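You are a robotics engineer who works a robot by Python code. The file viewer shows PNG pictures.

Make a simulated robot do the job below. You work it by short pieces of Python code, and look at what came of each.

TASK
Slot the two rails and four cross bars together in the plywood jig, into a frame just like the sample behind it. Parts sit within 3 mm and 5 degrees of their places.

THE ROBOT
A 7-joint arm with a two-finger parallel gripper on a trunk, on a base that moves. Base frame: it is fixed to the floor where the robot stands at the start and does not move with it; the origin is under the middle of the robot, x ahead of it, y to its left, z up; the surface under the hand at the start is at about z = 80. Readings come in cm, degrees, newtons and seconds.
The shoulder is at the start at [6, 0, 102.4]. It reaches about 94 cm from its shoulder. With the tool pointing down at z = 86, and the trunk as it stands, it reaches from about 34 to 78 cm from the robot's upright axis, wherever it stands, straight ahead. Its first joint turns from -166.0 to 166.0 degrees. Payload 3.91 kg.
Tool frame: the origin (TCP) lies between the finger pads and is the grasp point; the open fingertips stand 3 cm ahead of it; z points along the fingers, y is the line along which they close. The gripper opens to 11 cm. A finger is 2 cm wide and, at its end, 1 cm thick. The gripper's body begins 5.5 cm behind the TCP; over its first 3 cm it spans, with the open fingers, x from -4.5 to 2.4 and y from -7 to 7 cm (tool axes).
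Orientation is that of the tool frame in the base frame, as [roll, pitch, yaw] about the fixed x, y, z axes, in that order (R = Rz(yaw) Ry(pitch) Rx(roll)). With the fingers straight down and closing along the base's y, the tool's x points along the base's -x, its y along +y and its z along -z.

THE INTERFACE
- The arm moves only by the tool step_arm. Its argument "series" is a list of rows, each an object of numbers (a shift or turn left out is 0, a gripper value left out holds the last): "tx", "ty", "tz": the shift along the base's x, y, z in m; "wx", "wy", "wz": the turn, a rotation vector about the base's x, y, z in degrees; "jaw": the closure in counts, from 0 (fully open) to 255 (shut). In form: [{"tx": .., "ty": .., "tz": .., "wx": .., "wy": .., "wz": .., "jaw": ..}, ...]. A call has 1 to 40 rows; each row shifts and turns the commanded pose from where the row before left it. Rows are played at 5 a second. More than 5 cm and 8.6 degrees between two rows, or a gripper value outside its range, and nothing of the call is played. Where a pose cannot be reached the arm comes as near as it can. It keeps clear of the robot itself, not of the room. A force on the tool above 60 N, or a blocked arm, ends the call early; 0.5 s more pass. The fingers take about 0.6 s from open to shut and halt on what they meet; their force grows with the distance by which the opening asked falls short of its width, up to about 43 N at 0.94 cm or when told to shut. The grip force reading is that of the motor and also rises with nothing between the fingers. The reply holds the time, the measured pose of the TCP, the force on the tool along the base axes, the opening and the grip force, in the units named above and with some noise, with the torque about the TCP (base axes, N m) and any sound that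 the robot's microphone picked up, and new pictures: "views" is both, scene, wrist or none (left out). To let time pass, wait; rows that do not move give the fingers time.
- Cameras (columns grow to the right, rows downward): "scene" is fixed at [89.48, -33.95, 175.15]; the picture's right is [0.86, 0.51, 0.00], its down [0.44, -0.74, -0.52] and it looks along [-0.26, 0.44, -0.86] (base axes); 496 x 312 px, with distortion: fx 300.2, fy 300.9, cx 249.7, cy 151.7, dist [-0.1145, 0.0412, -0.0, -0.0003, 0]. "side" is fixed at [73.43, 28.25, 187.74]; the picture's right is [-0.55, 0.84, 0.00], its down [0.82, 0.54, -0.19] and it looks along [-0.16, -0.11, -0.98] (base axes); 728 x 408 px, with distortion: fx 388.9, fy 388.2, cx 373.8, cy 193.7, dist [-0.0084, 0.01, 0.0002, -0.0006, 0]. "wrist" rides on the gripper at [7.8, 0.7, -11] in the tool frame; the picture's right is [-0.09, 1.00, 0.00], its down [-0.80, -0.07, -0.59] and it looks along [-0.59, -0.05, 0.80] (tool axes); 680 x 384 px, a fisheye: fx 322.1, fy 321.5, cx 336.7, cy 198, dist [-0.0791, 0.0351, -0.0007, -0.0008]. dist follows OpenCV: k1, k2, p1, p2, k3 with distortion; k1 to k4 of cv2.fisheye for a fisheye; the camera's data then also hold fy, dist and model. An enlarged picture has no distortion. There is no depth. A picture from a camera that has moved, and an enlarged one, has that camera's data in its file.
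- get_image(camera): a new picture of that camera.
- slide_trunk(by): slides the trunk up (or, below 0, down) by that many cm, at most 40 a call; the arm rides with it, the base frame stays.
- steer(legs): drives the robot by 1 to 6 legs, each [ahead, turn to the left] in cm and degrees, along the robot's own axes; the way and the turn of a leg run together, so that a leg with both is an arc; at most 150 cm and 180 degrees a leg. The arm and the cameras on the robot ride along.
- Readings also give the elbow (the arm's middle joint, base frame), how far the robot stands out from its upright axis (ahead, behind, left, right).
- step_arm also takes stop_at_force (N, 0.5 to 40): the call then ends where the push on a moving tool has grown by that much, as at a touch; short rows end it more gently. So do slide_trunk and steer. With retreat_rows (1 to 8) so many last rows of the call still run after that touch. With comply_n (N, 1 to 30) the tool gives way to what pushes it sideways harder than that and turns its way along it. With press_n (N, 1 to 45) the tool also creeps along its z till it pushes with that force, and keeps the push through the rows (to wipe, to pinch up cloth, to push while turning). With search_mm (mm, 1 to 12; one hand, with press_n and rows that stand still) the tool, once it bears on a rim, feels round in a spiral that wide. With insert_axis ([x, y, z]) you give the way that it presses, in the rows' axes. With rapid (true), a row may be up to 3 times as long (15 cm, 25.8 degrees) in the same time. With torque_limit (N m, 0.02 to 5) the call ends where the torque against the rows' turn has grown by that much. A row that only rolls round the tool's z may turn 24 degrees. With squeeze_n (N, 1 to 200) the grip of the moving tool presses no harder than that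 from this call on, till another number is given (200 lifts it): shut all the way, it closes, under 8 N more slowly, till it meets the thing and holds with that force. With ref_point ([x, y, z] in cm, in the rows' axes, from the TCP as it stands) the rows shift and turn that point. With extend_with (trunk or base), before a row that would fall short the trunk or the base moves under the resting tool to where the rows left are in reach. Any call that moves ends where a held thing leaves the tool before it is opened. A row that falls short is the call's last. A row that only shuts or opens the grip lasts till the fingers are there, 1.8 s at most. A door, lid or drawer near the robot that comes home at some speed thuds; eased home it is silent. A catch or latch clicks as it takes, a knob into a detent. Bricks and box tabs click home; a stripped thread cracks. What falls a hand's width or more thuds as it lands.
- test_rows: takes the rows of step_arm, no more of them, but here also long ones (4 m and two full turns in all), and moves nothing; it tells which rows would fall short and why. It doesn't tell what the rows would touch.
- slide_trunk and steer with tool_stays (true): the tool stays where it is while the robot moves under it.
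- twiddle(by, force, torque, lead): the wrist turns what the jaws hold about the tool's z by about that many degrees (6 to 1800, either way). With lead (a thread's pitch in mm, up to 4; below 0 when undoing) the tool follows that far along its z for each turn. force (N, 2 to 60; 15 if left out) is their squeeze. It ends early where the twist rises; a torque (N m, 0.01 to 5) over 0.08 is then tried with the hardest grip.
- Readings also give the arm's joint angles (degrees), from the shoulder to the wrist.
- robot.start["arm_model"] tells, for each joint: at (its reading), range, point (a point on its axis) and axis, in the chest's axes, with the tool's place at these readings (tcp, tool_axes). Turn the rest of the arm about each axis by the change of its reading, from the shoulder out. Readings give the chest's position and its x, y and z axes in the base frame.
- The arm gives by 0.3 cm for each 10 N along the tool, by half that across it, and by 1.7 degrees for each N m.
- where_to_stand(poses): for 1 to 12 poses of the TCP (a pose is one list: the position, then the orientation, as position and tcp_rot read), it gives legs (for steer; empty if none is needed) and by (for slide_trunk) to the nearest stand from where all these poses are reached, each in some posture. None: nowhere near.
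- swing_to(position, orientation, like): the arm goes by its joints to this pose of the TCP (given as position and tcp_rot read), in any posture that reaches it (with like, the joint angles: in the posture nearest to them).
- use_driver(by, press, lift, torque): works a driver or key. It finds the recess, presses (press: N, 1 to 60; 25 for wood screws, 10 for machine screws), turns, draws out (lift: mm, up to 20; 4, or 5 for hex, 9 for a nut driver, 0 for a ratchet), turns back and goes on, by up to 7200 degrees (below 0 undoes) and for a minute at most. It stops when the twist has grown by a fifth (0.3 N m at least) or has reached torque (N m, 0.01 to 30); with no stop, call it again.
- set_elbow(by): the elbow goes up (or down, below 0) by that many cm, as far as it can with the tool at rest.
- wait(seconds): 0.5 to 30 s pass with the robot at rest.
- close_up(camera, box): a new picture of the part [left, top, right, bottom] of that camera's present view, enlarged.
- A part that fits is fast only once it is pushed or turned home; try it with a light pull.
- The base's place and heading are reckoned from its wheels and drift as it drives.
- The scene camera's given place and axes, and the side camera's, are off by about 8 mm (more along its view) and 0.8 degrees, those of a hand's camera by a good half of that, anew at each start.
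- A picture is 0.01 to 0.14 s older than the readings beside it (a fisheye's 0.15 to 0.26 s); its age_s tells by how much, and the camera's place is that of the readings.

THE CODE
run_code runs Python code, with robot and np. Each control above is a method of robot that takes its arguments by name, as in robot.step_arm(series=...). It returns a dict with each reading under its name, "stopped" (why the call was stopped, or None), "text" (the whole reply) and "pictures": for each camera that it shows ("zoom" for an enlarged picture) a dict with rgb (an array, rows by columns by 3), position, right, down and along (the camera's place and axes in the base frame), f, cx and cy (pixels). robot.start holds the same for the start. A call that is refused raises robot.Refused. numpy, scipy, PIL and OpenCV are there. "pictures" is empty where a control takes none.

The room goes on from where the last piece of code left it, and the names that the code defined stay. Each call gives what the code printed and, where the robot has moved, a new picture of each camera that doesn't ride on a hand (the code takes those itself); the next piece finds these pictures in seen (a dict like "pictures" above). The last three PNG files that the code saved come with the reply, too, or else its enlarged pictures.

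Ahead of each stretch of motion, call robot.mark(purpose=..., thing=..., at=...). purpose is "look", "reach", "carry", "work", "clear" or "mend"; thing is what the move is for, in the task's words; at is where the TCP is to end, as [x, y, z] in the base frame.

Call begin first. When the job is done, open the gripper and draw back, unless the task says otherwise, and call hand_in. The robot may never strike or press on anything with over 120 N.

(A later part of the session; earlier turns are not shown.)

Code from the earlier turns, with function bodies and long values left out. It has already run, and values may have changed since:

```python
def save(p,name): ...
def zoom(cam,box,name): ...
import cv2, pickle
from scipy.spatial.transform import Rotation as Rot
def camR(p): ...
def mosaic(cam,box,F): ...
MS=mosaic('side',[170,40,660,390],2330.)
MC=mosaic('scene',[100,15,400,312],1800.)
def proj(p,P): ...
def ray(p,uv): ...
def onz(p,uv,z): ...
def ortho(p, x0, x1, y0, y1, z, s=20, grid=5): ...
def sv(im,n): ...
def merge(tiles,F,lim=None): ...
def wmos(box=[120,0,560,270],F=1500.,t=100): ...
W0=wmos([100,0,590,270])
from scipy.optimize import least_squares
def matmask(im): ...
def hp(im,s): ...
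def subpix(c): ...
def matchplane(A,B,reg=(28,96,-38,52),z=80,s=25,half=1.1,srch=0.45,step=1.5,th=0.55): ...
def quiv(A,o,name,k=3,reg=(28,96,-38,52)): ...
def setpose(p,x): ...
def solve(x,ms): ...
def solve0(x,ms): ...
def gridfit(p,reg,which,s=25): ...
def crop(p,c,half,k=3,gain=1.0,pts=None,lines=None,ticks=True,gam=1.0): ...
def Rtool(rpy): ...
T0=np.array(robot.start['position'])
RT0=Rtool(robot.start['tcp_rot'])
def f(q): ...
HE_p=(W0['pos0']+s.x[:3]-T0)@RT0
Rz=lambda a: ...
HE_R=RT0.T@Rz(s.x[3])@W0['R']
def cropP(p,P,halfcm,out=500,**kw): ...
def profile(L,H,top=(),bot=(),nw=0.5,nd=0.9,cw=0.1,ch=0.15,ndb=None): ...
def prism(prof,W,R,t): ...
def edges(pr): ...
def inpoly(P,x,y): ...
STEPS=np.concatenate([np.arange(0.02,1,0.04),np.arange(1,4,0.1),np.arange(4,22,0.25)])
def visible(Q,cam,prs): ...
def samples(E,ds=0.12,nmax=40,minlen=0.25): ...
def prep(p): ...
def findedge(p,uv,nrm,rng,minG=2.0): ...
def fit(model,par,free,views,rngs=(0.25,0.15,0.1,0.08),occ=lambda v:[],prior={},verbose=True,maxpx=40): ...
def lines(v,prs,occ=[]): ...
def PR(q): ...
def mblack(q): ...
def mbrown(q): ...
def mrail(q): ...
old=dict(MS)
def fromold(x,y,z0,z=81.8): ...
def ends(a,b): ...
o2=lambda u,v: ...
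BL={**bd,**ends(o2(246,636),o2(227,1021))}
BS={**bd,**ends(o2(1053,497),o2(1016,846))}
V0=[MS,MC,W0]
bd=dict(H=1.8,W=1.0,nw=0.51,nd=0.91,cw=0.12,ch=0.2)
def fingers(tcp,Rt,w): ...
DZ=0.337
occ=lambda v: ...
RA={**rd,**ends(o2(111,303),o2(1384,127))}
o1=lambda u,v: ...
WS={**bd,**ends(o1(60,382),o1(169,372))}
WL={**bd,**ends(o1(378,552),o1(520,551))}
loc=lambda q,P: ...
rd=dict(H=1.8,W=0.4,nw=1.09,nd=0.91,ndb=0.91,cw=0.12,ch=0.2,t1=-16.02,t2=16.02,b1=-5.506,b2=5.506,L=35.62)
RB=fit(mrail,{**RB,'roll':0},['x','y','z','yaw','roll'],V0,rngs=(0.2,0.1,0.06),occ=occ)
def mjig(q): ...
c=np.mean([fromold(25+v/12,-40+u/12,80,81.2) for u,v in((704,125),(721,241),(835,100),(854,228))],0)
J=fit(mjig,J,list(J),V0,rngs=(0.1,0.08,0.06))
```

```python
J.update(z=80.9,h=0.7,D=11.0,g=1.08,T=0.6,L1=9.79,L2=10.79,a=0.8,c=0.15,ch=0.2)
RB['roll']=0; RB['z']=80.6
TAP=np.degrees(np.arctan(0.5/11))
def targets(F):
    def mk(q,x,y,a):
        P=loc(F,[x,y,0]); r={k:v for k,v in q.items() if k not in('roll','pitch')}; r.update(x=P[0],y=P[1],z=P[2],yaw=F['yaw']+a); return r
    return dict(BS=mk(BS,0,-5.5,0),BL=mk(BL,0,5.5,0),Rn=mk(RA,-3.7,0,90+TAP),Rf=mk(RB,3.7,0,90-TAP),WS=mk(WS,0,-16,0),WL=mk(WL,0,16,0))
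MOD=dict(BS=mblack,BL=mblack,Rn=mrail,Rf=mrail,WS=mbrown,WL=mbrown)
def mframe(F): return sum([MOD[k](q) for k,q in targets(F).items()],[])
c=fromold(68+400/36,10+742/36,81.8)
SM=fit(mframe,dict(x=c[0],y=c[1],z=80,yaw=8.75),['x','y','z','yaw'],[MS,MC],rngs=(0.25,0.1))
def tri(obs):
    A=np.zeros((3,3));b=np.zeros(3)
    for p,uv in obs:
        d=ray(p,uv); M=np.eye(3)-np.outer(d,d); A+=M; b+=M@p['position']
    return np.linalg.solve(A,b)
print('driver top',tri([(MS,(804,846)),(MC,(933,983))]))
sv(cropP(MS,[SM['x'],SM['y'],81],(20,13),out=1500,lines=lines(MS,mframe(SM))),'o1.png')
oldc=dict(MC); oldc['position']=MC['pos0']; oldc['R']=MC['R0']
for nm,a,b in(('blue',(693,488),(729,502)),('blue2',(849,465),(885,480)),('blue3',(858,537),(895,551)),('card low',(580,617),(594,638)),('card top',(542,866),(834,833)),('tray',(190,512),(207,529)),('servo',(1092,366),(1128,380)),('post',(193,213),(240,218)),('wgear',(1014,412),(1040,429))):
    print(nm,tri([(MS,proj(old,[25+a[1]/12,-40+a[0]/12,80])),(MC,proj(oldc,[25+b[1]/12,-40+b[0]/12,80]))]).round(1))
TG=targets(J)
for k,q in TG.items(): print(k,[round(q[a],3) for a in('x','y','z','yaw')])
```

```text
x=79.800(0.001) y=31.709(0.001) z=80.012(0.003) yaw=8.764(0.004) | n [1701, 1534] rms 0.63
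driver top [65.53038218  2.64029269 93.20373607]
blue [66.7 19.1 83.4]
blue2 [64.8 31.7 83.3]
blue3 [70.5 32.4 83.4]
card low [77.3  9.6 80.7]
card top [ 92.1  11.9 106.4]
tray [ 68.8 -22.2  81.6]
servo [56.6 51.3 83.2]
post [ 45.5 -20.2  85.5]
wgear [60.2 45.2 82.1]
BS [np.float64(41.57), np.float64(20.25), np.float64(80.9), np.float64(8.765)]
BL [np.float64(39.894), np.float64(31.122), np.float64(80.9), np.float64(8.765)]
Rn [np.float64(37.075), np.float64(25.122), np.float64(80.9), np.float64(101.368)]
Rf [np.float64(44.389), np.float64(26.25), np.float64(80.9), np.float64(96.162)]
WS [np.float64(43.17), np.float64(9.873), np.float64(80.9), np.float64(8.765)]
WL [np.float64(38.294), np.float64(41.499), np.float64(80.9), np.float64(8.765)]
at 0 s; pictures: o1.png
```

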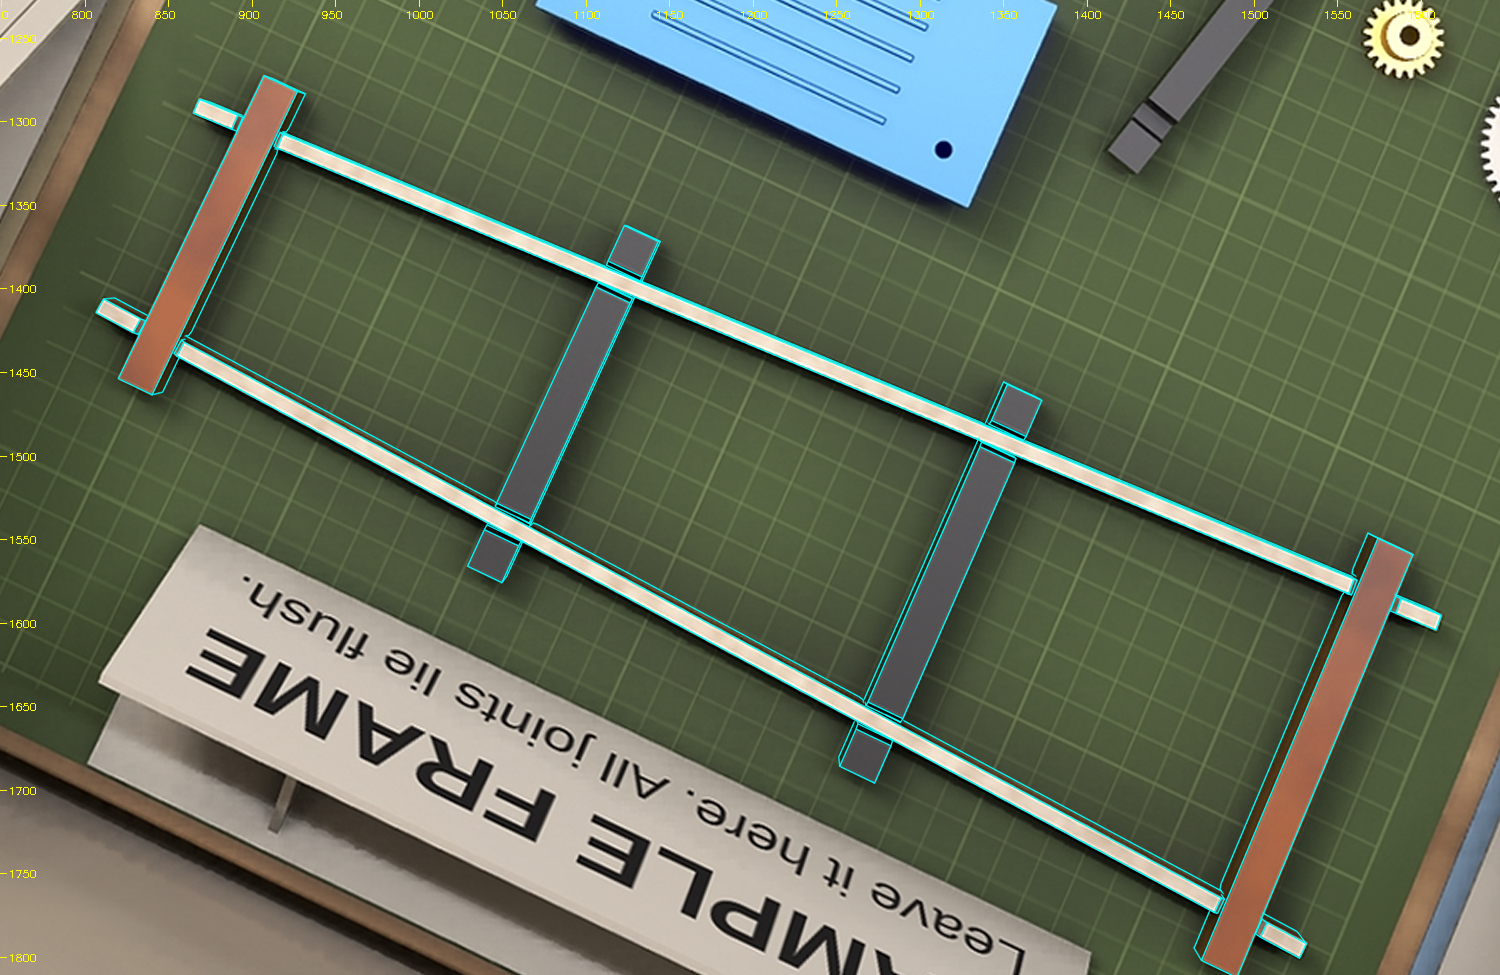

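```python
from scipy.special import comb
LOG=[]
cur=dict(p=T0.copy(),R=RT0.copy(),jaw=0)   # commanded
last=robot.start
def RTy(psi): return Rz(psi)@RT0
def jawfor(w): return int(round(255*(1-w/11.0)))
def plan(ctrl,R1,jaw=None,vmax=4.0,wmax=7.5,nmin=2,rspan=(0,1),start=None,jspan=(0.1,0.8)):
    st=start or cur
    C=np.array([st['p']]+[np.array(c,float) for c in ctrl]); n=len(C)-1; t=np.linspace(0,1,400)[:,None]
    P=sum(comb(n,i)*t**i*(1-t)**(n-i)*C[i] for i in range(n+1))
    sl=np.r_[0,np.cumsum(np.linalg.norm(np.diff(P,axis=0),axis=1))]; sl=sl/sl[-1] if sl[-1]>1e-9 else t[:,0]
    rv=Rot.from_matrix(R1@st['R'].T).as_rotvec(degrees=True)
    for N in range(nmin,41):
        tt=(np.arange(N)+.5)/N; v=np.minimum(1,np.minimum(tt,1-tt)/0.3); v=np.sin(v*np.pi/2); u=np.r_[0,np.cumsum(v)]/v.sum()
        Q=np.stack([np.interp(u,sl,P[:,i]) for i in range(3)],1)
        a=np.clip((u-rspan[0])/(rspan[1]-rspan[0]),0,1)
        d=np.diff(Q,axis=0); w=np.diff(a)[:,None]*rv
        if np.linalg.norm(d,axis=1).max()<=vmax and np.linalg.norm(w,axis=1).max()<=wmax: break
    rows=[]
    for i in range(N):
        r=dict(tx=d[i,0]/100,ty=d[i,1]/100,tz=d[i,2]/100,wx=w[i,0],wy=w[i,1],wz=w[i,2]); r={k:float(v) for k,v in r.items()}
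        if jaw is not None: r['jaw']=int(round(st['jaw']+(jaw-st['jaw'])*np.clip((u[i+1]-jspan[0])/(jspan[1]-jspan[0]),0,1)))
        rows.append(r)
    return rows,Q
def show(r):
    print(' | '.join('%s %s'%(k,r.get(k)) for k in('stopped','time_s','position','tcp_rot','contact_force','moment','gripper_width','grip_force','joint angles','chest position')))
def run(rows,full=False,**kw):
    global last
    r=robot.step_arm(series=rows,**kw); last=r
    for q in rows:
        cur['p']=cur['p']+100*np.array([q.get(k,0) for k in('tx','ty','tz')]); cur['R']=Rot.from_rotvec([q.get(k,0) for k in('wx','wy','wz')],degrees=True).as_matrix()@cur['R']; cur['jaw']=q.get('jaw',cur['jaw'])
    LOG.append((rows,kw,{k:v for k,v in r.items() if k!='pictures'},dict(cur)))
    if full or r['stopped']: print(r['text'])
    else:
        show(r); ex=[k for k in r if k not in robot.start]
        if ex: print('EXTRA',{k:r[k] for k in ex})
    print('cmd',cur['p'].round(3),'err',(np.array(r['position'])-cur['p']).round(3),Rot.from_matrix(Rtool(r['tcp_rot'])@cur['R'].T).as_rotvec(degrees=True).round(2))
    return r
def rpy(R): return Rot.from_matrix(R).as_euler('xyz',degrees=True).round(2).tolist()
for nm,q,psi in [('BL',BL,BL['yaw']),('BS',BS,BS['yaw']),('RA',RA,98.4),('RA-',RA,-81.6),('RB',RB,98.7),('Rn',TG['Rn'],101.4),('Rn-',TG['Rn'],-78.6),('WS',WS,96),('WS-',WS,-84),('WL',WL,91),('WL-',WL,-89),('tWS',TG['WS'],8.8),('tWL',TG['WL'],8.8)]:
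    rows,Q=plan([[q['x'],q['y'],98],[q['x'],q['y'],q['z']+3.1]],RTy(psi))
    print(nm,len(rows),robot.test_rows(series=rows)['text'])
```

```text
BL 14 every row is in reach
BS 16 every row is in reach
RA 17 every row is in reach
RA- 14 every row is in reach
RB 17 every row is in reach
Rn 18 every row is in reach
Rn- 14 every row is in reach
WS 17 every row is in reach
WS- 17 every row is in reach
WL 16 every row is in reach
WL- 16 every row is in reach
tWS 10 every row is in reach
tWL 15 every row is in reach
at 0 s; pictures: scene, side
```

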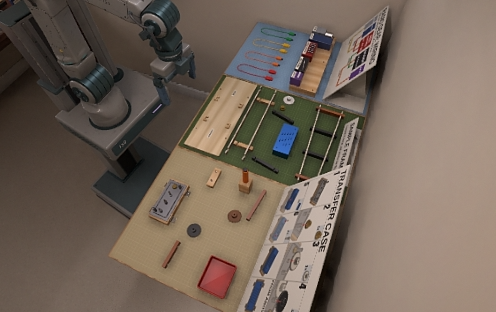

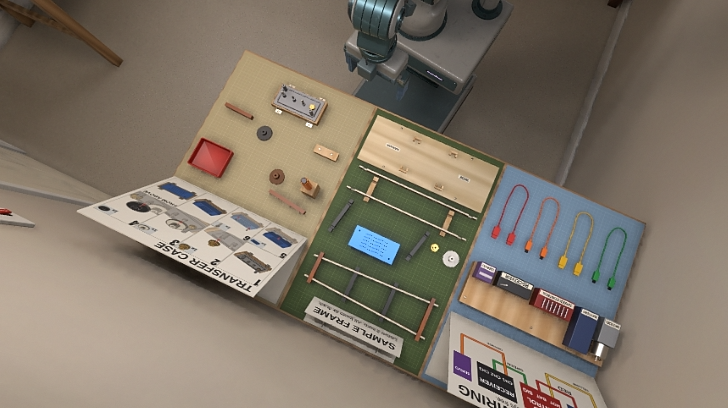

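```python
robot.mark(purpose='reach',thing='long black cross bar',at=[float(BL['x']),float(BL['y']),83.05])
rows,Q=plan([[BL['x']-3,BL['y'],104],[BL['x'],BL['y'],89.0]],RTy(BL['yaw']),jaw=jawfor(3.0))
r=run(rows,full=True)
def snap(box=[190,0,480,260],F=1700.,t=110):
    p=wmos(box,F,t); p['R0']=camR(p); p['pos0']=np.array(p['position'])
    p['tcp']=np.array(last['position']); p['Rt']=Rtool(last['tcp_rot']); p['w']=last['gripper_width']; p['cmd']=dict(cur); p['joints']=last['joint angles']
    p['position']=p['tcp']+p['Rt']@HE_p+[0,0,DZ]; p['R']=p['Rt']@HE_R
    print('cam in tool',((p['pos0']-p['tcp'])@p['Rt']).round(3),'spread',p['spread'].round(3))
    return p
W1=snap()
sv(cv2.resize(W1['rgb'],None,fx=.6,fy=.6,interpolation=cv2.INTER_AREA),'o1.png')
a=ortho(MS,56,84,0,28,80,30); b=ortho(W1,56,84,0,28,80,30); sv(a//2+b//2,'o2.png')
```

```text
time_s: 2.9
position: [66.77, 13.56, 88.98]
tcp_rot: [180.0, -0.4, 177.6]
contact_force: [0.4, -0.1, -0.4]
moment: [0.06, 0.0, -0.01]
gripper_width: 3.01
grip_force: 0.1
joint angles: [-9.4, 48.1, 5.3, 74.3, -4.5, 58.1, 17.8]
elbow: [36.37, 5.37, 124.66]
joints allow a turn about the tool's z of: [190.0, -220.0]
trunk travel left (down, up): [-46.9, 14.1]
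robot x, y, heading: [0.35, 0.28, 0.2]
stands out: [72.1, 25.0, 25.8, 25.8]
chest position: [0.0, 0.05, 102.32]
chest axes: [[1.0, 0.0, -0.0002], [0.0, 1.0, -0.0002], [0.0002, 0.0002, 1.0]]
cmd [66.866 13.59  89.   ] err [-0.096 -0.03  -0.02 ] [0.02 0.4  0.06]
cam in tool [  7.781   0.678 -10.836] spread [0. 0. 0.]
at 3 s; pictures: scene, side, o1.png, o2.png
```

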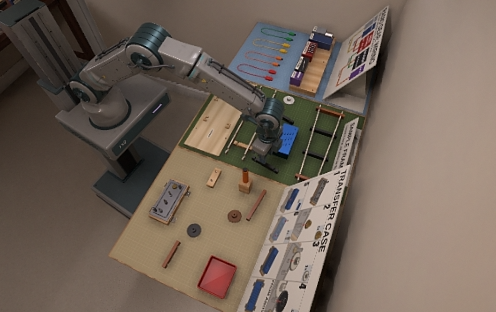

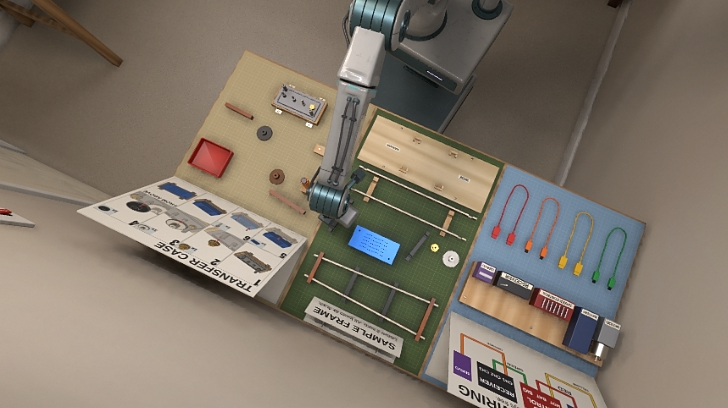

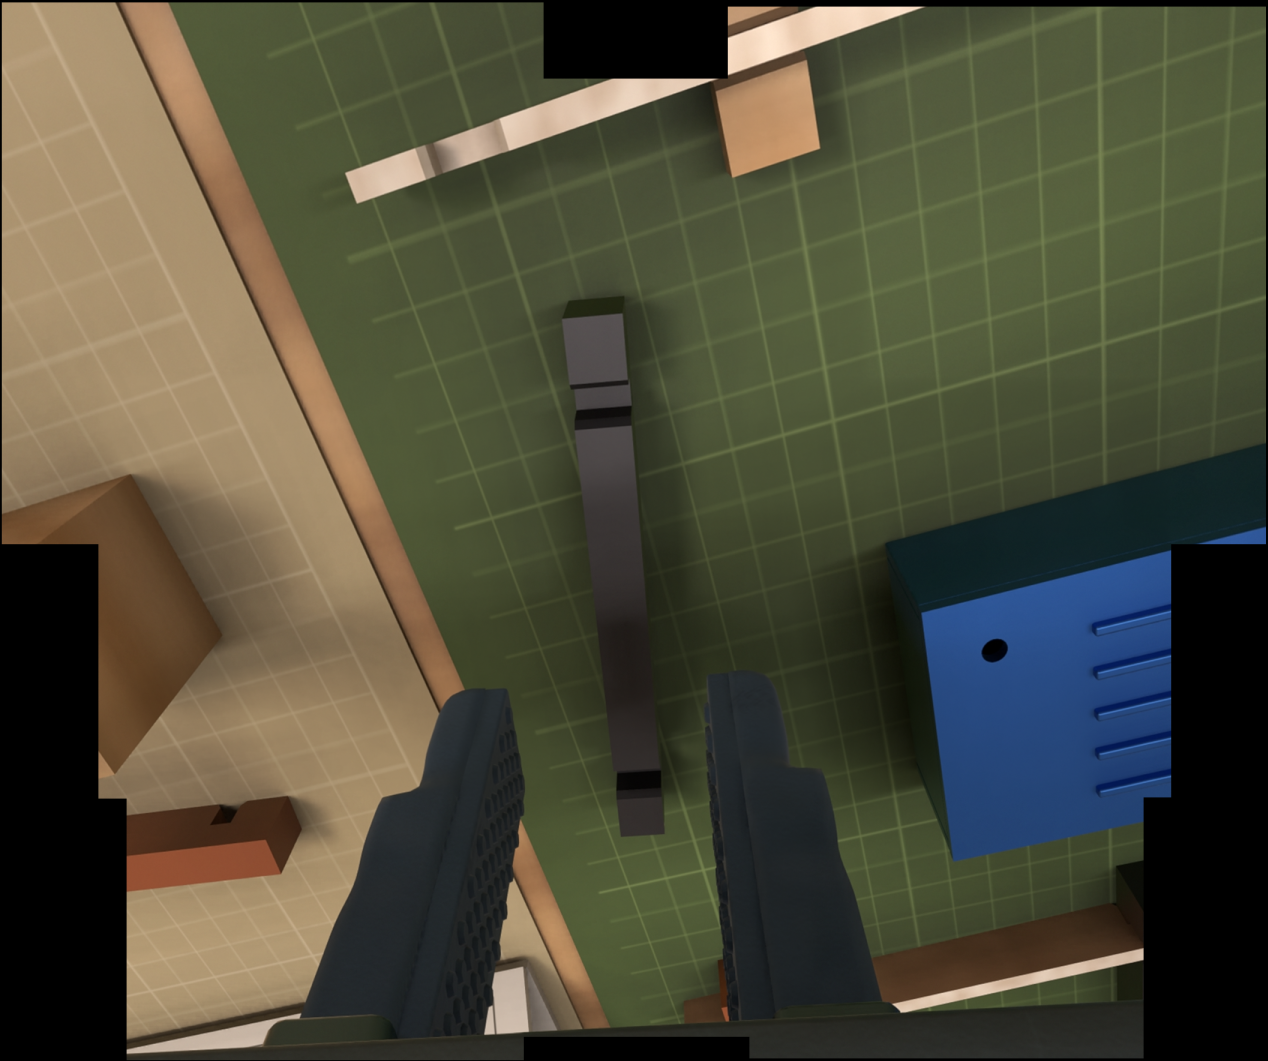

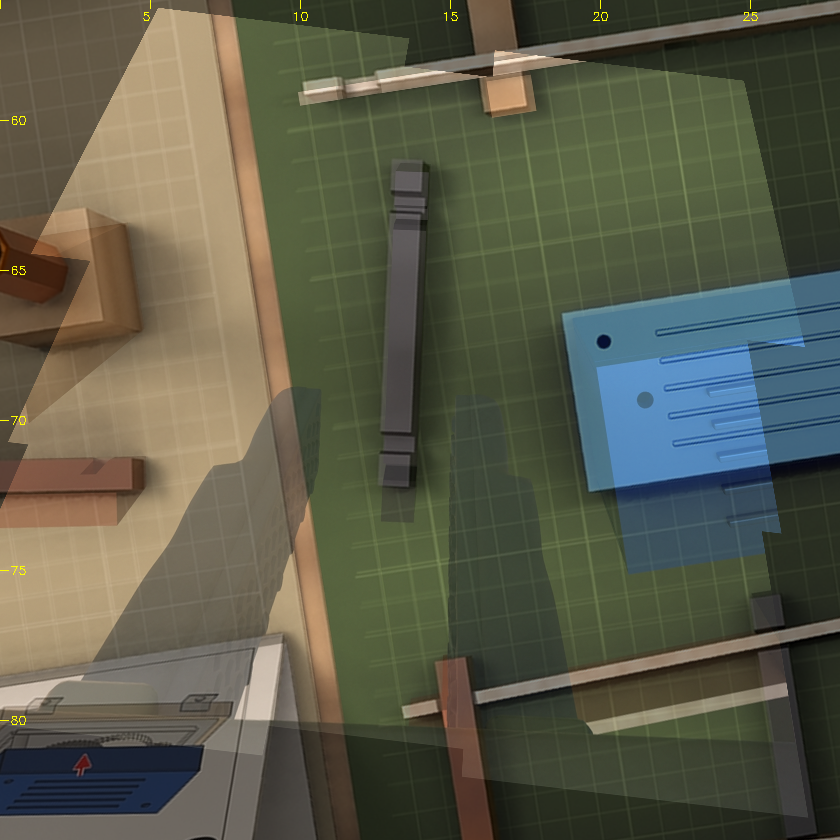

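```python
def edgedata(v,prs,occs,rg,maxpx=40,nmax=40):
    E=np.concatenate([edges(q) for q in prs]); I,T=samples(E,nmax=nmax)
    Q=E[I,0]*(1-T[:,None])+E[I,1]*T[:,None]; dep=((Q-v['position'])@v['R'])[:,2]
    uv=proj(v,Q); h,w=v['rgb'].shape[:2]
    k=(dep>1)&(uv[:,0]>10)&(uv[:,0]<w-10)&(uv[:,1]>10)&(uv[:,1]<h-10)
    k[k]=visible(Q[k],v['position'],prs+occs)
    dd=E[I,1]-E[I,0]; dd/=np.linalg.norm(dd,axis=1,keepdims=True)
    t=proj(v,Q+0.01*dd)-uv; t/=np.linalg.norm(t,axis=1,keepdims=True); n=t[:,::-1]*[1,-1]
    pxcm=v['f']/np.median(dep[k]); d,ok,G=findedge(v,uv[k],n[k],float(np.clip(rg*pxcm,1.5,maxpx)))
    return Q[k][ok],(uv[k]+n[k]*d[:,None])[ok],n[k][ok],np.sqrt(np.clip(G[ok]/15,0.1,1))/max(0.5,0.012*pxcm)
def toolpose(v):
    Rt=v['R']@HE_R.T; return v['position']-Rt@HE_p,Rt
def localize(v,prs,mat=True,rngs=(0.3,0.15,0.08,0.06),held=None,occs=[]):
    for rg in rngs:
        t,Rt=toolpose(v); v['occ']=fingers(t,Rt,v['w'])
        oc=v['occ']+occs+(held(t,Rt) if held else [])
        P=np.zeros((0,3)); uvm=np.zeros((0,2))
        if mat:
            c=t+Rt@[2,0,0]
            try:
                a,uvm,o=matchplane(MS,v,reg=(c[0]-14,c[0]+14,c[1]-14,c[1]+14),srch=max(rg,0.15)+0.05,half=0.8,step=0.8,th=0.6); P=onz(MS,a,80)
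            except Exception as e: print('no mat')
        Q,tg,n,w=edgedata(v,prs,oc,rg)
        p0=v['position'].copy(); R0=v['R'].copy()
        def f(x):
            v['position']=p0+x[:3]; v['R']=Rot.from_rotvec(x[3:],degrees=True).as_matrix()@R0
            r=np.r_[((onz(v,uvm,80)-P)[:,:2]/0.012).ravel(),((proj(v,Q)-tg)*n).sum(1)*w]/max(1,rg/0.08)
            return np.r_[np.sign(r)*np.sqrt(np.log1p(r*r)),x/1.0]
        s=least_squares(f,np.zeros(6)); f(s.x)
    t,Rt=toolpose(v); v['occ']=fingers(t,Rt,v['w']); v['t']=t; v['RtM']=Rt
    sd=np.sqrt(np.diag(np.linalg.inv(s.jac.T@s.jac)))
    print('n mat',len(P),'edges',len(Q),'rms %.2f'%np.sqrt(np.mean(s.fun**2)),'sd',sd.round(3))
    print('tool(model)',t.round(3),rpy(Rt@RT0.T),' - reading',(t-v['tcp']).round(3),Rot.from_matrix(Rt@v['Rt'].T).as_rotvec(degrees=True).round(2),' - cmd',(t-v['cmd']['p']).round(3),Rot.from_matrix(Rt@v['cmd']['R'].T).as_rotvec(degrees=True).round(2))
localize(W1,mblack(BL)+mrail(RB)+mbrown(WL))
def over(v,prs,name,k=0.6,occs=None,gam=0.7):
    h,w=v['rgb'].shape[:2]; t,Rt=toolpose(v)
    tips=np.array([[a*0.95,b*v['w']/2,3] for a in(-1,1) for b in(-1,1)])@Rt.T+t
    sv(crop(v,(w//2,h//2),(w//2,h//2),k,gam=gam,lines=lines(v,prs,v['occ'] if occs is None else occs),pts=proj(v,tips)),name)
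over(W1,mblack(BL)+mrail(RB)+mbrown(WL),'o1.png')
print(Rot.from_matrix(W1['Rt'].T@W1['R0']@(RT0.T@W0['R0']).T).as_rotvec(degrees=True))
print(robot.get_image(camera='wrist')['text'])
```

```text
n mat 112 edges 501 rms 0.52 sd [0.007 0.006 0.005 0.016 0.021 0.006]
tool(model) [66.838 13.544 89.394] [-0.04, 0.37, -2.45]  - reading [ 0.068 -0.016  0.414] [-0.04 -0.03 -0.05]  - cmd [-0.029 -0.046  0.394] [-0.02  0.37  0.02]
[ 0.02269575 -0.02876967 -0.0169621 ]
taken
at 3 s; pictures: o1.png
```

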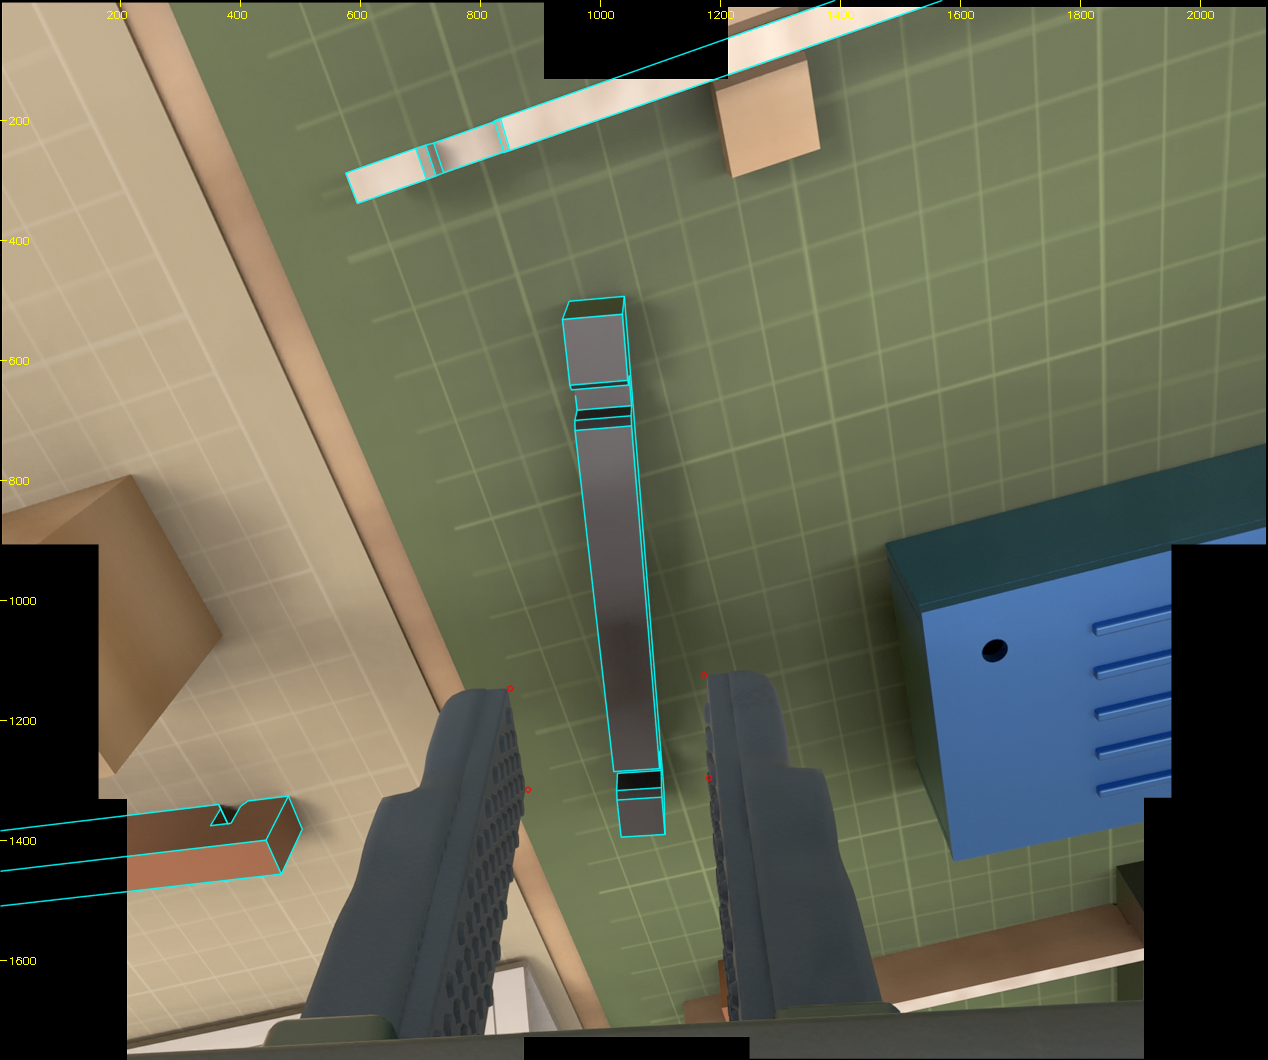

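```python
sv(np.hstack([crop(W1,(830,1230),(100,130),3,2.5),crop(W1,(1200,1210),(100,130),3,2.5)]),'o1.png')
zoom('scene',[225,110,307,190],'o2')
```

```text
o2 {'position': array([ 89.48, -33.95, 175.15]), 'right': array([0.8593, 0.5115, 0.    ]), 'down': array([ 0.4376, -0.7352, -0.5177]), 'along': array([-0.2648,  0.4449, -0.8556]), 'f': 1165.1, 'cx': 184.1, 'cy': 162.2, 'age_s': 0.014} (312, 496, 3)
at 3 s; pictures: o1.png, o2.png
```

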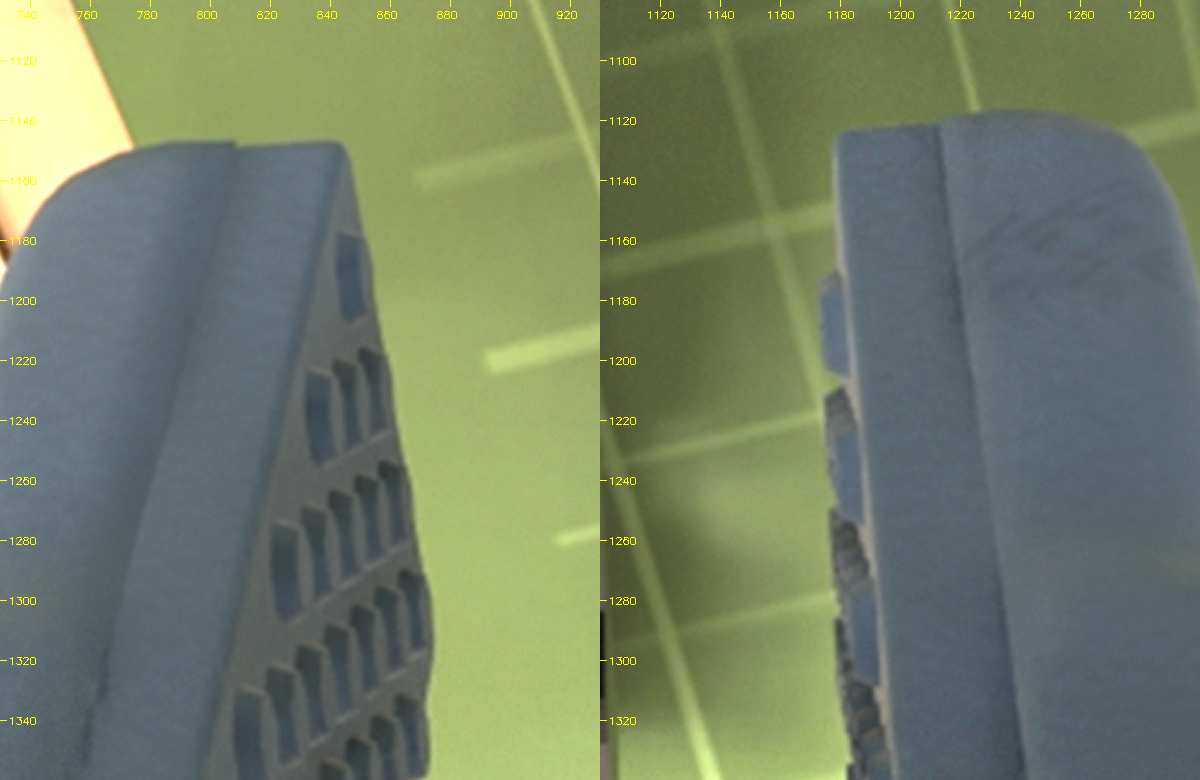

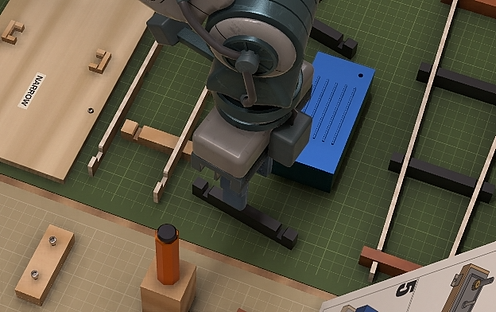

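```python
uv0=np.array([[1244.7,1309.3],[1294.7,1453.3],[2284.3,1235.3],[2264.7,1391.7]]); uv1=np.array([[844.5,1147.0],[1178.2,1123.7]])
def f(q):
    R=Rz(q[3])@HE_R
    a=dict(W0,position=HE_p+q[:3],R=R); b=dict(W1,position=HE_p+q[:3],R=R); e=q[5]
    return np.r_[(proj(a,np.array([[q[4],-5.49-e,3],[-q[4],-5.49-e,3],[q[4],5.49+e,3],[-q[4],5.49+e,3]]))-uv0).ravel(),(proj(b,np.array([[q[4],-1.505-e,3],[q[4],1.505+e,3]]))-uv1).ravel()]
s=least_squares(f,[0,0,0,0,1,0]); print(s.x.round(3),s.fun.round(2))
HE_p=HE_p+s.x[:3]; HE_R=Rz(s.x[3])@HE_R; print(HE_p)
for v in(W0,W1):
    t,Rt=toolpose(v); print(t,t-v['tcp'],Rot.from_matrix(Rt@v['Rt'].T).as_rotvec(degrees=True).round(2))
```

```text
[ 0.108  0.014 -0.182 -0.004  0.963  0.071] [-0.05 -0.85  0.2   0.67 -0.31  0.59  0.49 -0.63 -0.13  0.09 -0.12  0.1 ]
[  8.48634903   1.19369003 -11.26290338]
[ 40.6077278    7.65568463 112.99460879] [ 0.1077278  -0.01431537  0.15460879] [ 0. -0. -0.]
[66.94355086 13.52464162 89.21148812] [ 0.17355086 -0.03535838  0.23148812] [-0.04 -0.03 -0.05]
at 3 s; pictures: none, as the robot has not moved
```

```python
OFF=np.array([0.15,-0.03,0.2])
def snap(box=[215,0,455,240],F=1700.,t=110):
    p=wmos(box,F,t); p['R0']=camR(p); p['pos0']=np.array(p['position'])
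    p['tcp']=np.array(last['position']); p['Rt']=Rtool(last['tcp_rot']); p['w']=last['gripper_width']; p['cmd']=dict(cur); p['joints']=last['joint angles']
    p['position']=p['tcp']+p['Rt']@HE_p+OFF; p['R']=p['Rt']@HE_R
    return p
t,Rt=toolpose(W1)
d=np.array([BL['x'],BL['y'],83.3])-t
rows,Q=plan([cur['p']+d],cur['R'],vmax=1.8)
r=run(rows)
r=run([dict(jaw=255)],squeeze_n=30)
W2=snap()
localize(W2,mrail(RB)+mblack(BL))
over(W2,mblack(BL)+mrail(RB),'o1.png')
```

```text
stopped None | time_s 4.2 | position [66.65, 13.64, 83.06] | tcp_rot [180.0, -0.4, 177.6] | contact_force [-0.7, -0.5, -0.4] | moment [0.02, 0.02, -0.02] | gripper_width 3.01 | grip_force 0.1 | joint angles [-9.7, 52.9, 4.9, 75.6, -4.8, 51.9, 18.1] | chest position [0.01, 0.04, 102.32]
EXTRA {"joints allow a turn about the tool's z of": [190.0, -220.0]}
cmd [66.789 13.656 83.089] err [-0.139 -0.016 -0.029] [0.02 0.4  0.06]
stopped None | time_s 5.4 | position [66.66, 13.69, 83.09] | tcp_rot [180.0, -0.4, 177.6] | contact_force [-0.6, -0.3, 0.0] | moment [0.01, -0.01, -0.03] | gripper_width 0.89 | grip_force 28.1 | joint angles [-9.8, 53.0, 4.8, 75.5, -4.8, 52.0, 18.2] | chest position [0.0, 0.04, 102.31]
EXTRA {'mean force': [0.0, 0.19, 0.15], "joints allow a turn about the tool's z of": [190.0, -220.0]}
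cmd [66.789 13.656 83.089] err [-0.129  0.034  0.001] [0.02 0.4  0.06]
n mat 51 edges 243 rms 0.70 sd [0.012 0.014 0.008 0.057 0.053 0.023]
tool(model) [66.942 13.575 83.096] [1.12, 0.5, -2.31]  - reading [ 0.282 -0.115  0.006] [1.13 0.06 0.08]  - cmd [ 0.153 -0.081  0.008] [1.14 0.46 0.15]
at 5 s; pictures: scene, side, o1.png
```

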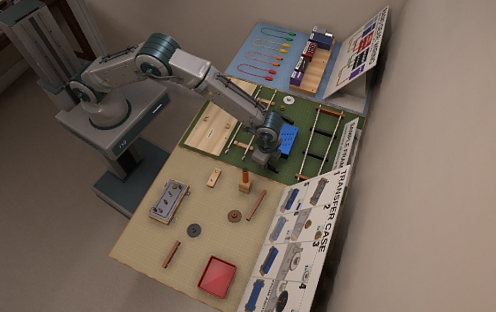

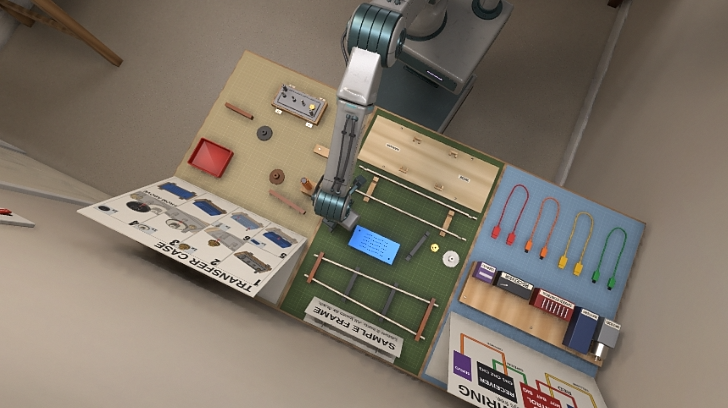

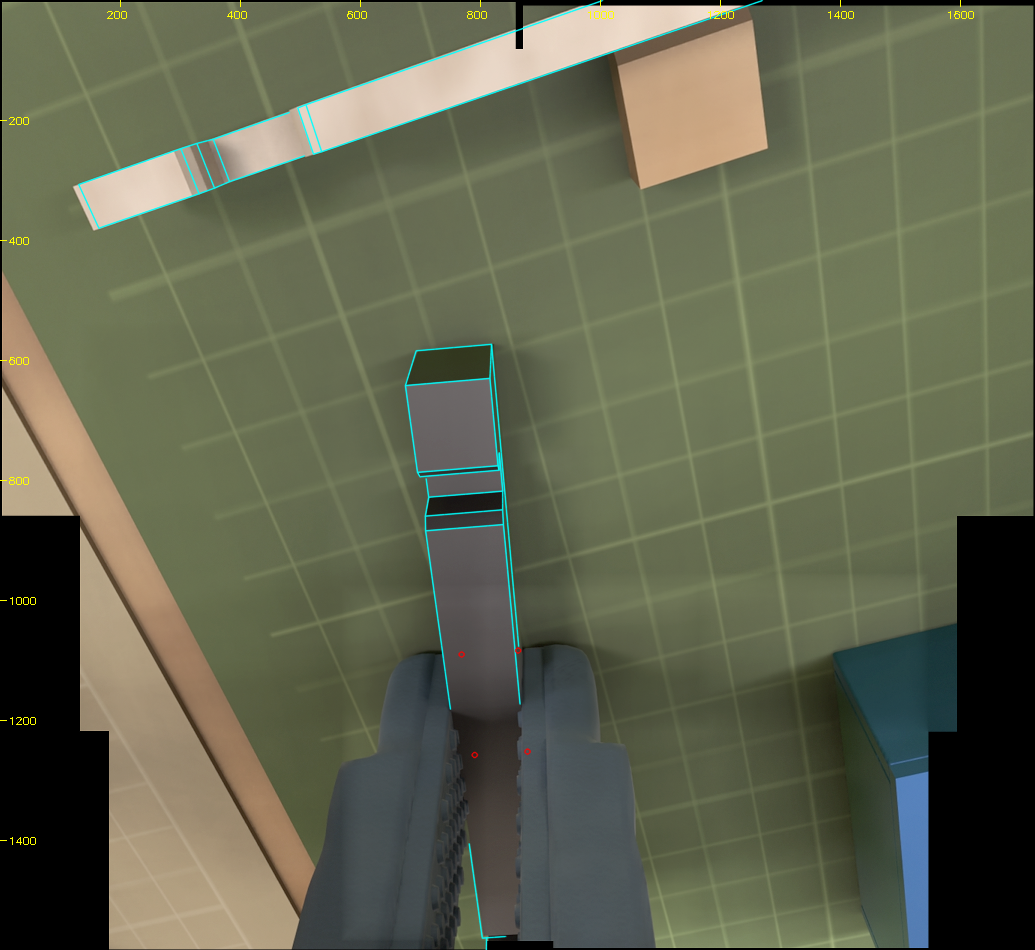

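```python
NOM=RT0.T@W0['R0']
def localize(v,prs,mat=True,rngs=(0.25,0.12,0.08,0.06),held=None,occs=[],rs=0.02):
    Rp=v['R0']@NOM.T@HE_R
    for rg in rngs:
        t,Rt=toolpose(v); v['occ']=fingers(t,Rt,v['w']+0.1)
        oc=v['occ']+occs+(held(t,Rt) if held else [])
        P=np.zeros((0,3)); uvm=np.zeros((0,2))
        if mat:
            c=t+Rt@[2,0,0]
            try:
                a,uvm,o=matchplane(MS,v,reg=(c[0]-14,c[0]+14,c[1]-14,c[1]+14),srch=max(rg,0.15)+0.05,half=0.8,step=0.7,th=0.6); P=onz(MS,a,80)
            except Exception as e: print('no mat')
        if prs: Q,tg,n,w=edgedata(v,prs,oc,rg)
        else: Q,tg,n,w=np.zeros((0,3)),np.zeros((0,2)),np.zeros((0,2)),np.zeros(0)
        p0=v['position'].copy()
        def f(x):
            v['position']=p0+x[:3]; v['R']=Rot.from_rotvec(x[3:],degrees=True).as_matrix()@Rp
            r=np.r_[((onz(v,uvm,80)-P)[:,:2]/0.012).ravel(),((proj(v,Q)-tg)*n).sum(1)*w]/max(1,rg/0.08)
            return np.r_[np.sign(r)*np.sqrt(np.log1p(r*r)),x[:3]/1.0,x[3:]/rs]
        s=least_squares(f,np.r_[0,0,0,Rot.from_matrix(v['R']@Rp.T).as_rotvec(degrees=True)]); f(s.x)
    t,Rt=toolpose(v); v['occ']=fingers(t,Rt,v['w']+0.1); v['t']=t; v['RtM']=Rt
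    sd=np.sqrt(np.diag(np.linalg.inv(s.jac.T@s.jac)))
    print('n mat',len(P),'edges',len(Q),'rms %.2f'%np.sqrt(np.mean(s.fun**2)),'sd',sd.round(3))
    print('tool(model)',t.round(3),rpy(Rt@RT0.T),' - reading',(t-v['tcp']).round(3),s.x[3:].round(2),' - cmd',(t-v['cmd']['p']).round(3),Rot.from_matrix(Rt@v['cmd']['R'].T).as_rotvec(degrees=True).round(2))
def reset(v): v['position']=v['tcp']+v['Rt']@HE_p+OFF; v['R']=v['R0']@NOM.T@HE_R
reset(W2); localize(W2,mrail(RB))
P6=['x','y','z','yaw','roll','pitch']
q=fit(mblack,dict(BL,roll=0,pitch=0),P6,[W2],occ=occ,rngs=(0.12,0.06,0.04),prior=dict(z=(80,0.01),roll=(0,0.2),pitch=(0,0.1)))
pos=lambda q:np.array([q['x'],q['y'],q['z']])
def inhand(v,q):
    t,Rt=toolpose(v); g=dict(p=(pos(q)-t)@Rt,R=Rt.T@PR(q)); print('in hand',g['p'].round(3),rpy(RT0@g['R'])); return g
def heldq(q,g,t,Rt):
    P=t+Rt@g['p']; e=Rot.from_matrix(Rt@g['R']).as_euler('xyz',degrees=True); return dict(q,x=P[0],y=P[1],z=P[2],roll=e[0],pitch=e[1],yaw=e[2])
G=inhand(W2,q)
over(W2,mblack(q)+mrail(RB),'o1.png')
```

```text
n mat 71 edges 72 rms 0.39 sd [0.004 0.005 0.005 0.019 0.018 0.013]
tool(model) [66.932 13.664 83.15 ] [-0.17, 0.25, -2.44]  - reading [ 0.272 -0.026  0.06 ] [ 0.   -0.02 -0.06]  - cmd [0.142 0.009 0.062] [-0.15  0.26  0.02]
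x=66.866(0.004) y=13.654(0.005) z=80.018(0.008) yaw=-2.436(0.038) roll=-0.090(0.125) pitch=0.020(0.069) | n [184] rms 0.33
in hand [ 0.051 -0.004  3.133] [0.07, -0.23, 0.01]
at 5 s; pictures: o1.png
```

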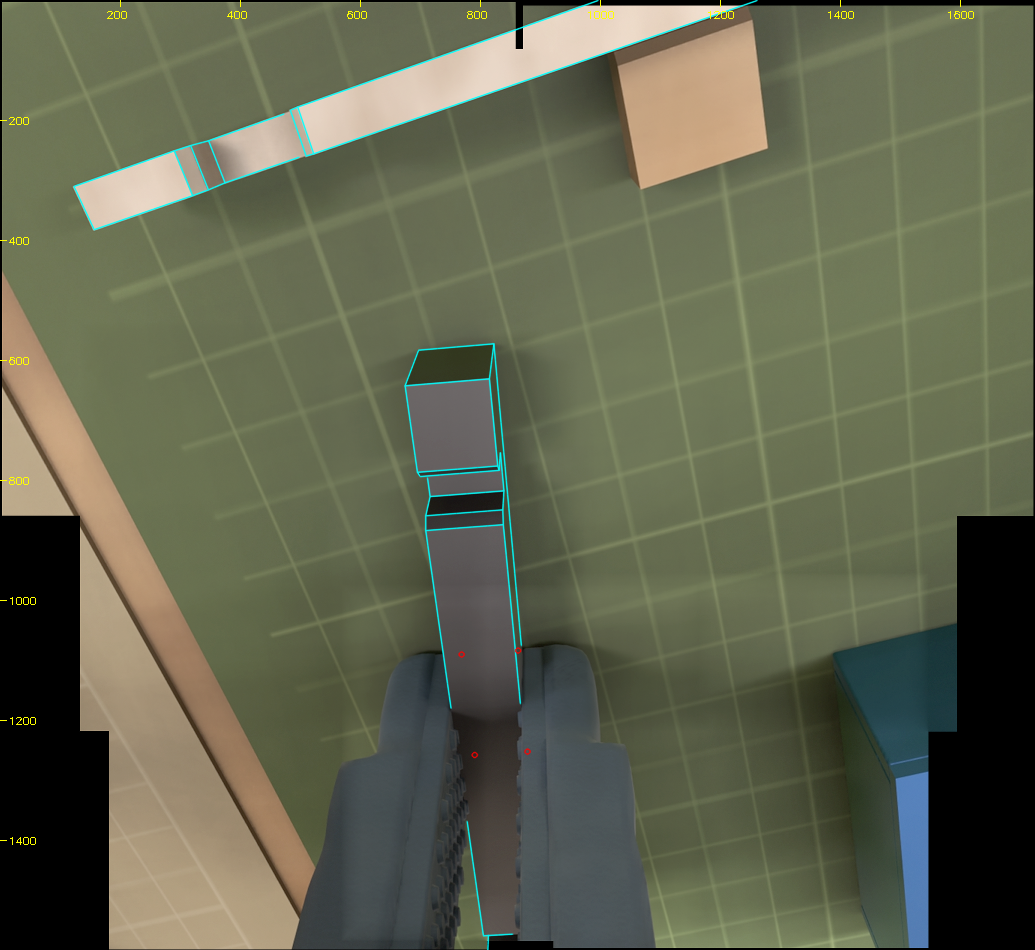

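```python
for v in (W0,W1,W2): print(v['spread'],((v['pos0']-v['tcp'])@v['Rt']).round(3),rpy(v['R0']@NOM.T@RT0.T),rpy(v['Rt']@RT0.T))
localize(W2,mrail(RB),rs=1.0)
for i in range(3):
    p=robot.close_up(camera='wrist',box=[280,60,390,170])['pictures']['zoom']; print({k:v for k,v in p.items() if k!='rgb'},rpy(camR(p)@NOM.T@RT0.T))
sv(np.hstack([crop(W2,(820,1200),(230,200),2,2.5)]),'o1.png')
print(W1['cx'],W1['cy'],W2['cx'],W2['cy'])
```

```text
[0.00000000e+00 1.77635684e-15 0.00000000e+00] [  7.74   0.68 -10.88] [-0.0, 0.0, 0.0] [0.0, 0.0, 0.0]
[7.10542736e-15 1.77635684e-15 0.00000000e+00] [  7.781   0.678 -10.836] [-0.02, 0.37, -2.38] [0.0, 0.4, -2.4]
[7.10542736e-15 1.77635684e-15 0.00000000e+00] [  7.712   0.691 -10.856] [-0.17, 0.27, -2.39] [0.0, 0.4, -2.4]
n mat 71 edges 72 rms 0.28 sd [0.01  0.017 0.007 0.064 0.042 0.019]
tool(model) [66.93  13.663 83.15 ] [-0.19, 0.2, -2.49]  - reading [ 0.27  -0.027  0.06 ] [-0.02 -0.06 -0.1 ]  - cmd [0.14  0.007 0.061] [-0.18  0.21 -0.03]
{'position': array([59.06, 14.7 , 94.  ]), 'right': array([ 0.1302,  0.9915, -0.0035]), 'down': array([ 0.7997, -0.103 ,  0.5915]), 'along': array([ 0.5861, -0.0798, -0.8063]), 'f': 1771.9, 'cx': 350.6, 'cy': 835.0, 'age_s': 0.158} [-0.17, 0.27, -2.39]
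{'position': array([59.06, 14.7 , 94.  ]), 'right': array([ 0.1302,  0.9915, -0.0035]), 'down': array([ 0.7997, -0.103 ,  0.5915]), 'along': array([ 0.5861, -0.0798, -0.8063]), 'f': 1771.9, 'cx': 350.6, 'cy': 835.0, 'age_s': 0.158} [-0.17, 0.27, -2.39]
{'position': array([59.06, 14.7 , 94.  ]), 'right': array([ 0.1302,  0.9915, -0.0035]), 'down': array([ 0.7997, -0.103 ,  0.5915]), 'along': array([ 0.5861, -0.0798, -0.8063]), 'f': 1771.9, 'cx': 350.6, 'cy': 835.0, 'age_s': 0.158} [-0.17, 0.27, -2.39]
1070.0 1393.0 875.0 1343.0
at 5 s; pictures: o1.png
```

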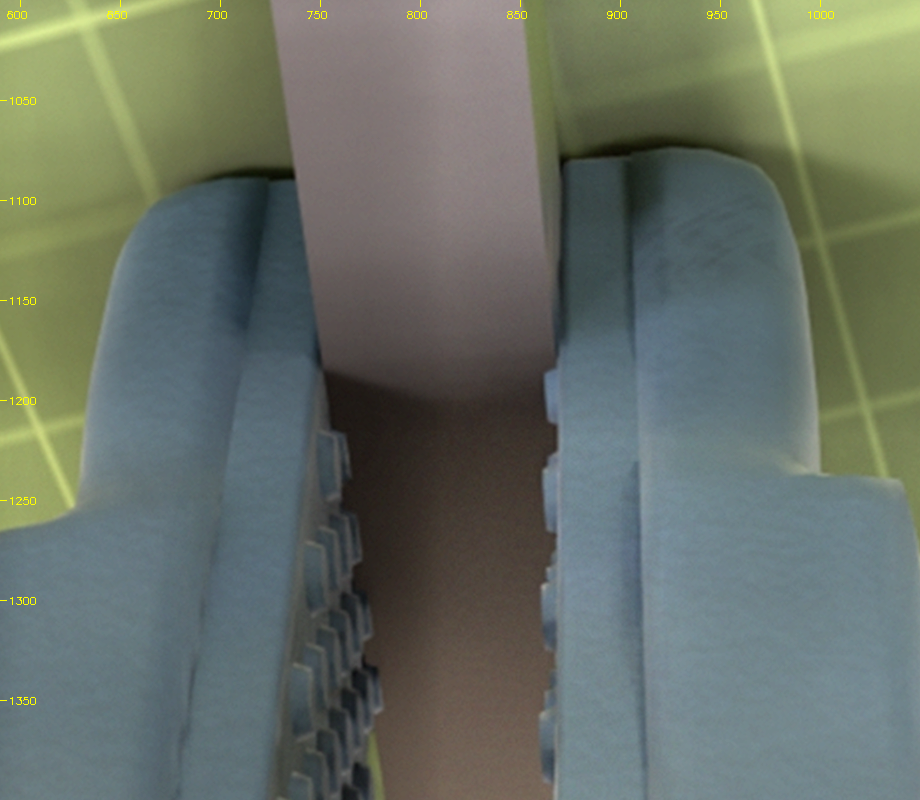

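```python
def toolfor(q,g,dz=0):
    Rt=PR(q)@g['R'].T; return pos(q)+[0,0,dz]-Rt@g['p'],Rt
G['R']=RT0.T@Rot.from_euler('y',-0.23,degrees=True).as_matrix()
OFF=np.array([0.13,-0.02,0.13])
tg,Rg=toolfor(TG['BL'],G)
robot.mark(purpose='carry',thing='long black cross bar',at=(tg-OFF).round(2).tolist())
e=tg-OFF+[0,0,1.25]; p=cur['p']
rows,Q=plan([p+[0,0,8],p+[0,0,11],e+[0,0,9],e+[0,0,6],e],Rg,rspan=(0.12,0.85))
print(Q.round(1))
r=run(rows+[{}])
W3=snap([110,0,455,240])
JIG=mjig(J)
def held(t,Rt): return MODEL(heldq(PART,G,t,Rt))
MODEL,PART=mblack,BL
reset(W3); localize(W3,JIG,mat=False,held=held)
q=heldq(PART,G,*toolpose(W3))
q=fit(mblack,q,P6,[W3],occ=occ,rngs=(0.1,0.05,0.04),prior=dict(z=(q['z'],0.02),roll=(q['roll'],0.2),pitch=(q['pitch'],0.2)))
G3=inhand(W3,q); print('to go',pos(TG['BL'])-pos(q),TG['BL']['yaw']-q['yaw'])
over(W3,mblack(q)+JIG,'o1.png',k=0.5)
```

```text
[[66.8 13.7 83.1]
 [66.8 13.7 83.8]
 [66.7 13.7 85.8]
 [65.7 14.3 88.6]
 [63.3 15.9 90.7]
 [60.2 17.9 91.8]
 [57.1 20.  92.3]
 [53.9 22.  92.5]
 [50.7 24.1 92.5]
 [47.6 26.1 92.2]
 [44.5 28.1 91.5]
 [41.6 30.  90.2]
 [40.1 31.  87.8]
 [39.8 31.2 85.9]
 [39.8 31.2 85.2]]
stopped None | time_s 8.8 | position [39.8, 31.26, 85.09] | tcp_rot [-179.7, -0.4, -171.3] | contact_force [0.5, -0.2, -0.6] | moment [-0.01, -0.02, 0.01] | gripper_width 0.89 | grip_force 28.3 | joint angles [-35.7, 32.5, 8.7, 113.9, -8.2, 34.5, 41.1] | chest position [0.0, 0.05, 102.31]
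EXTRA {"joints allow a turn about the tool's z of": [190.0, -260.0]}
cmd [39.826 31.155 85.153] err [-0.026  0.105 -0.063] [-0.32  0.12 -0.06]
n mat 0 edges 533 rms 0.54 sd [0.004 0.005 0.005 0.018 0.015 0.007]
tool(model) [39.934 31.195 85.234] [-0.22, 0.31, 8.71]  - reading [ 0.134 -0.065  0.144] [-0.03  0.03 -0.01]  - cmd [0.108 0.04  0.081] [-0.23  0.05 -0.05]
x=39.859(0.006) y=31.171(0.004) z=82.122(0.012) yaw=8.717(0.036) roll=-0.135(0.112) pitch=0.143(0.094) | n [184] rms 0.28
in hand [ 0.061 -0.     3.112] [0.09, -0.17, 0.0]
to go [ 0.03430122 -0.0490904  -1.22239676] 0.048021257526480454
at 9 s; pictures: scene, side, o1.png
```

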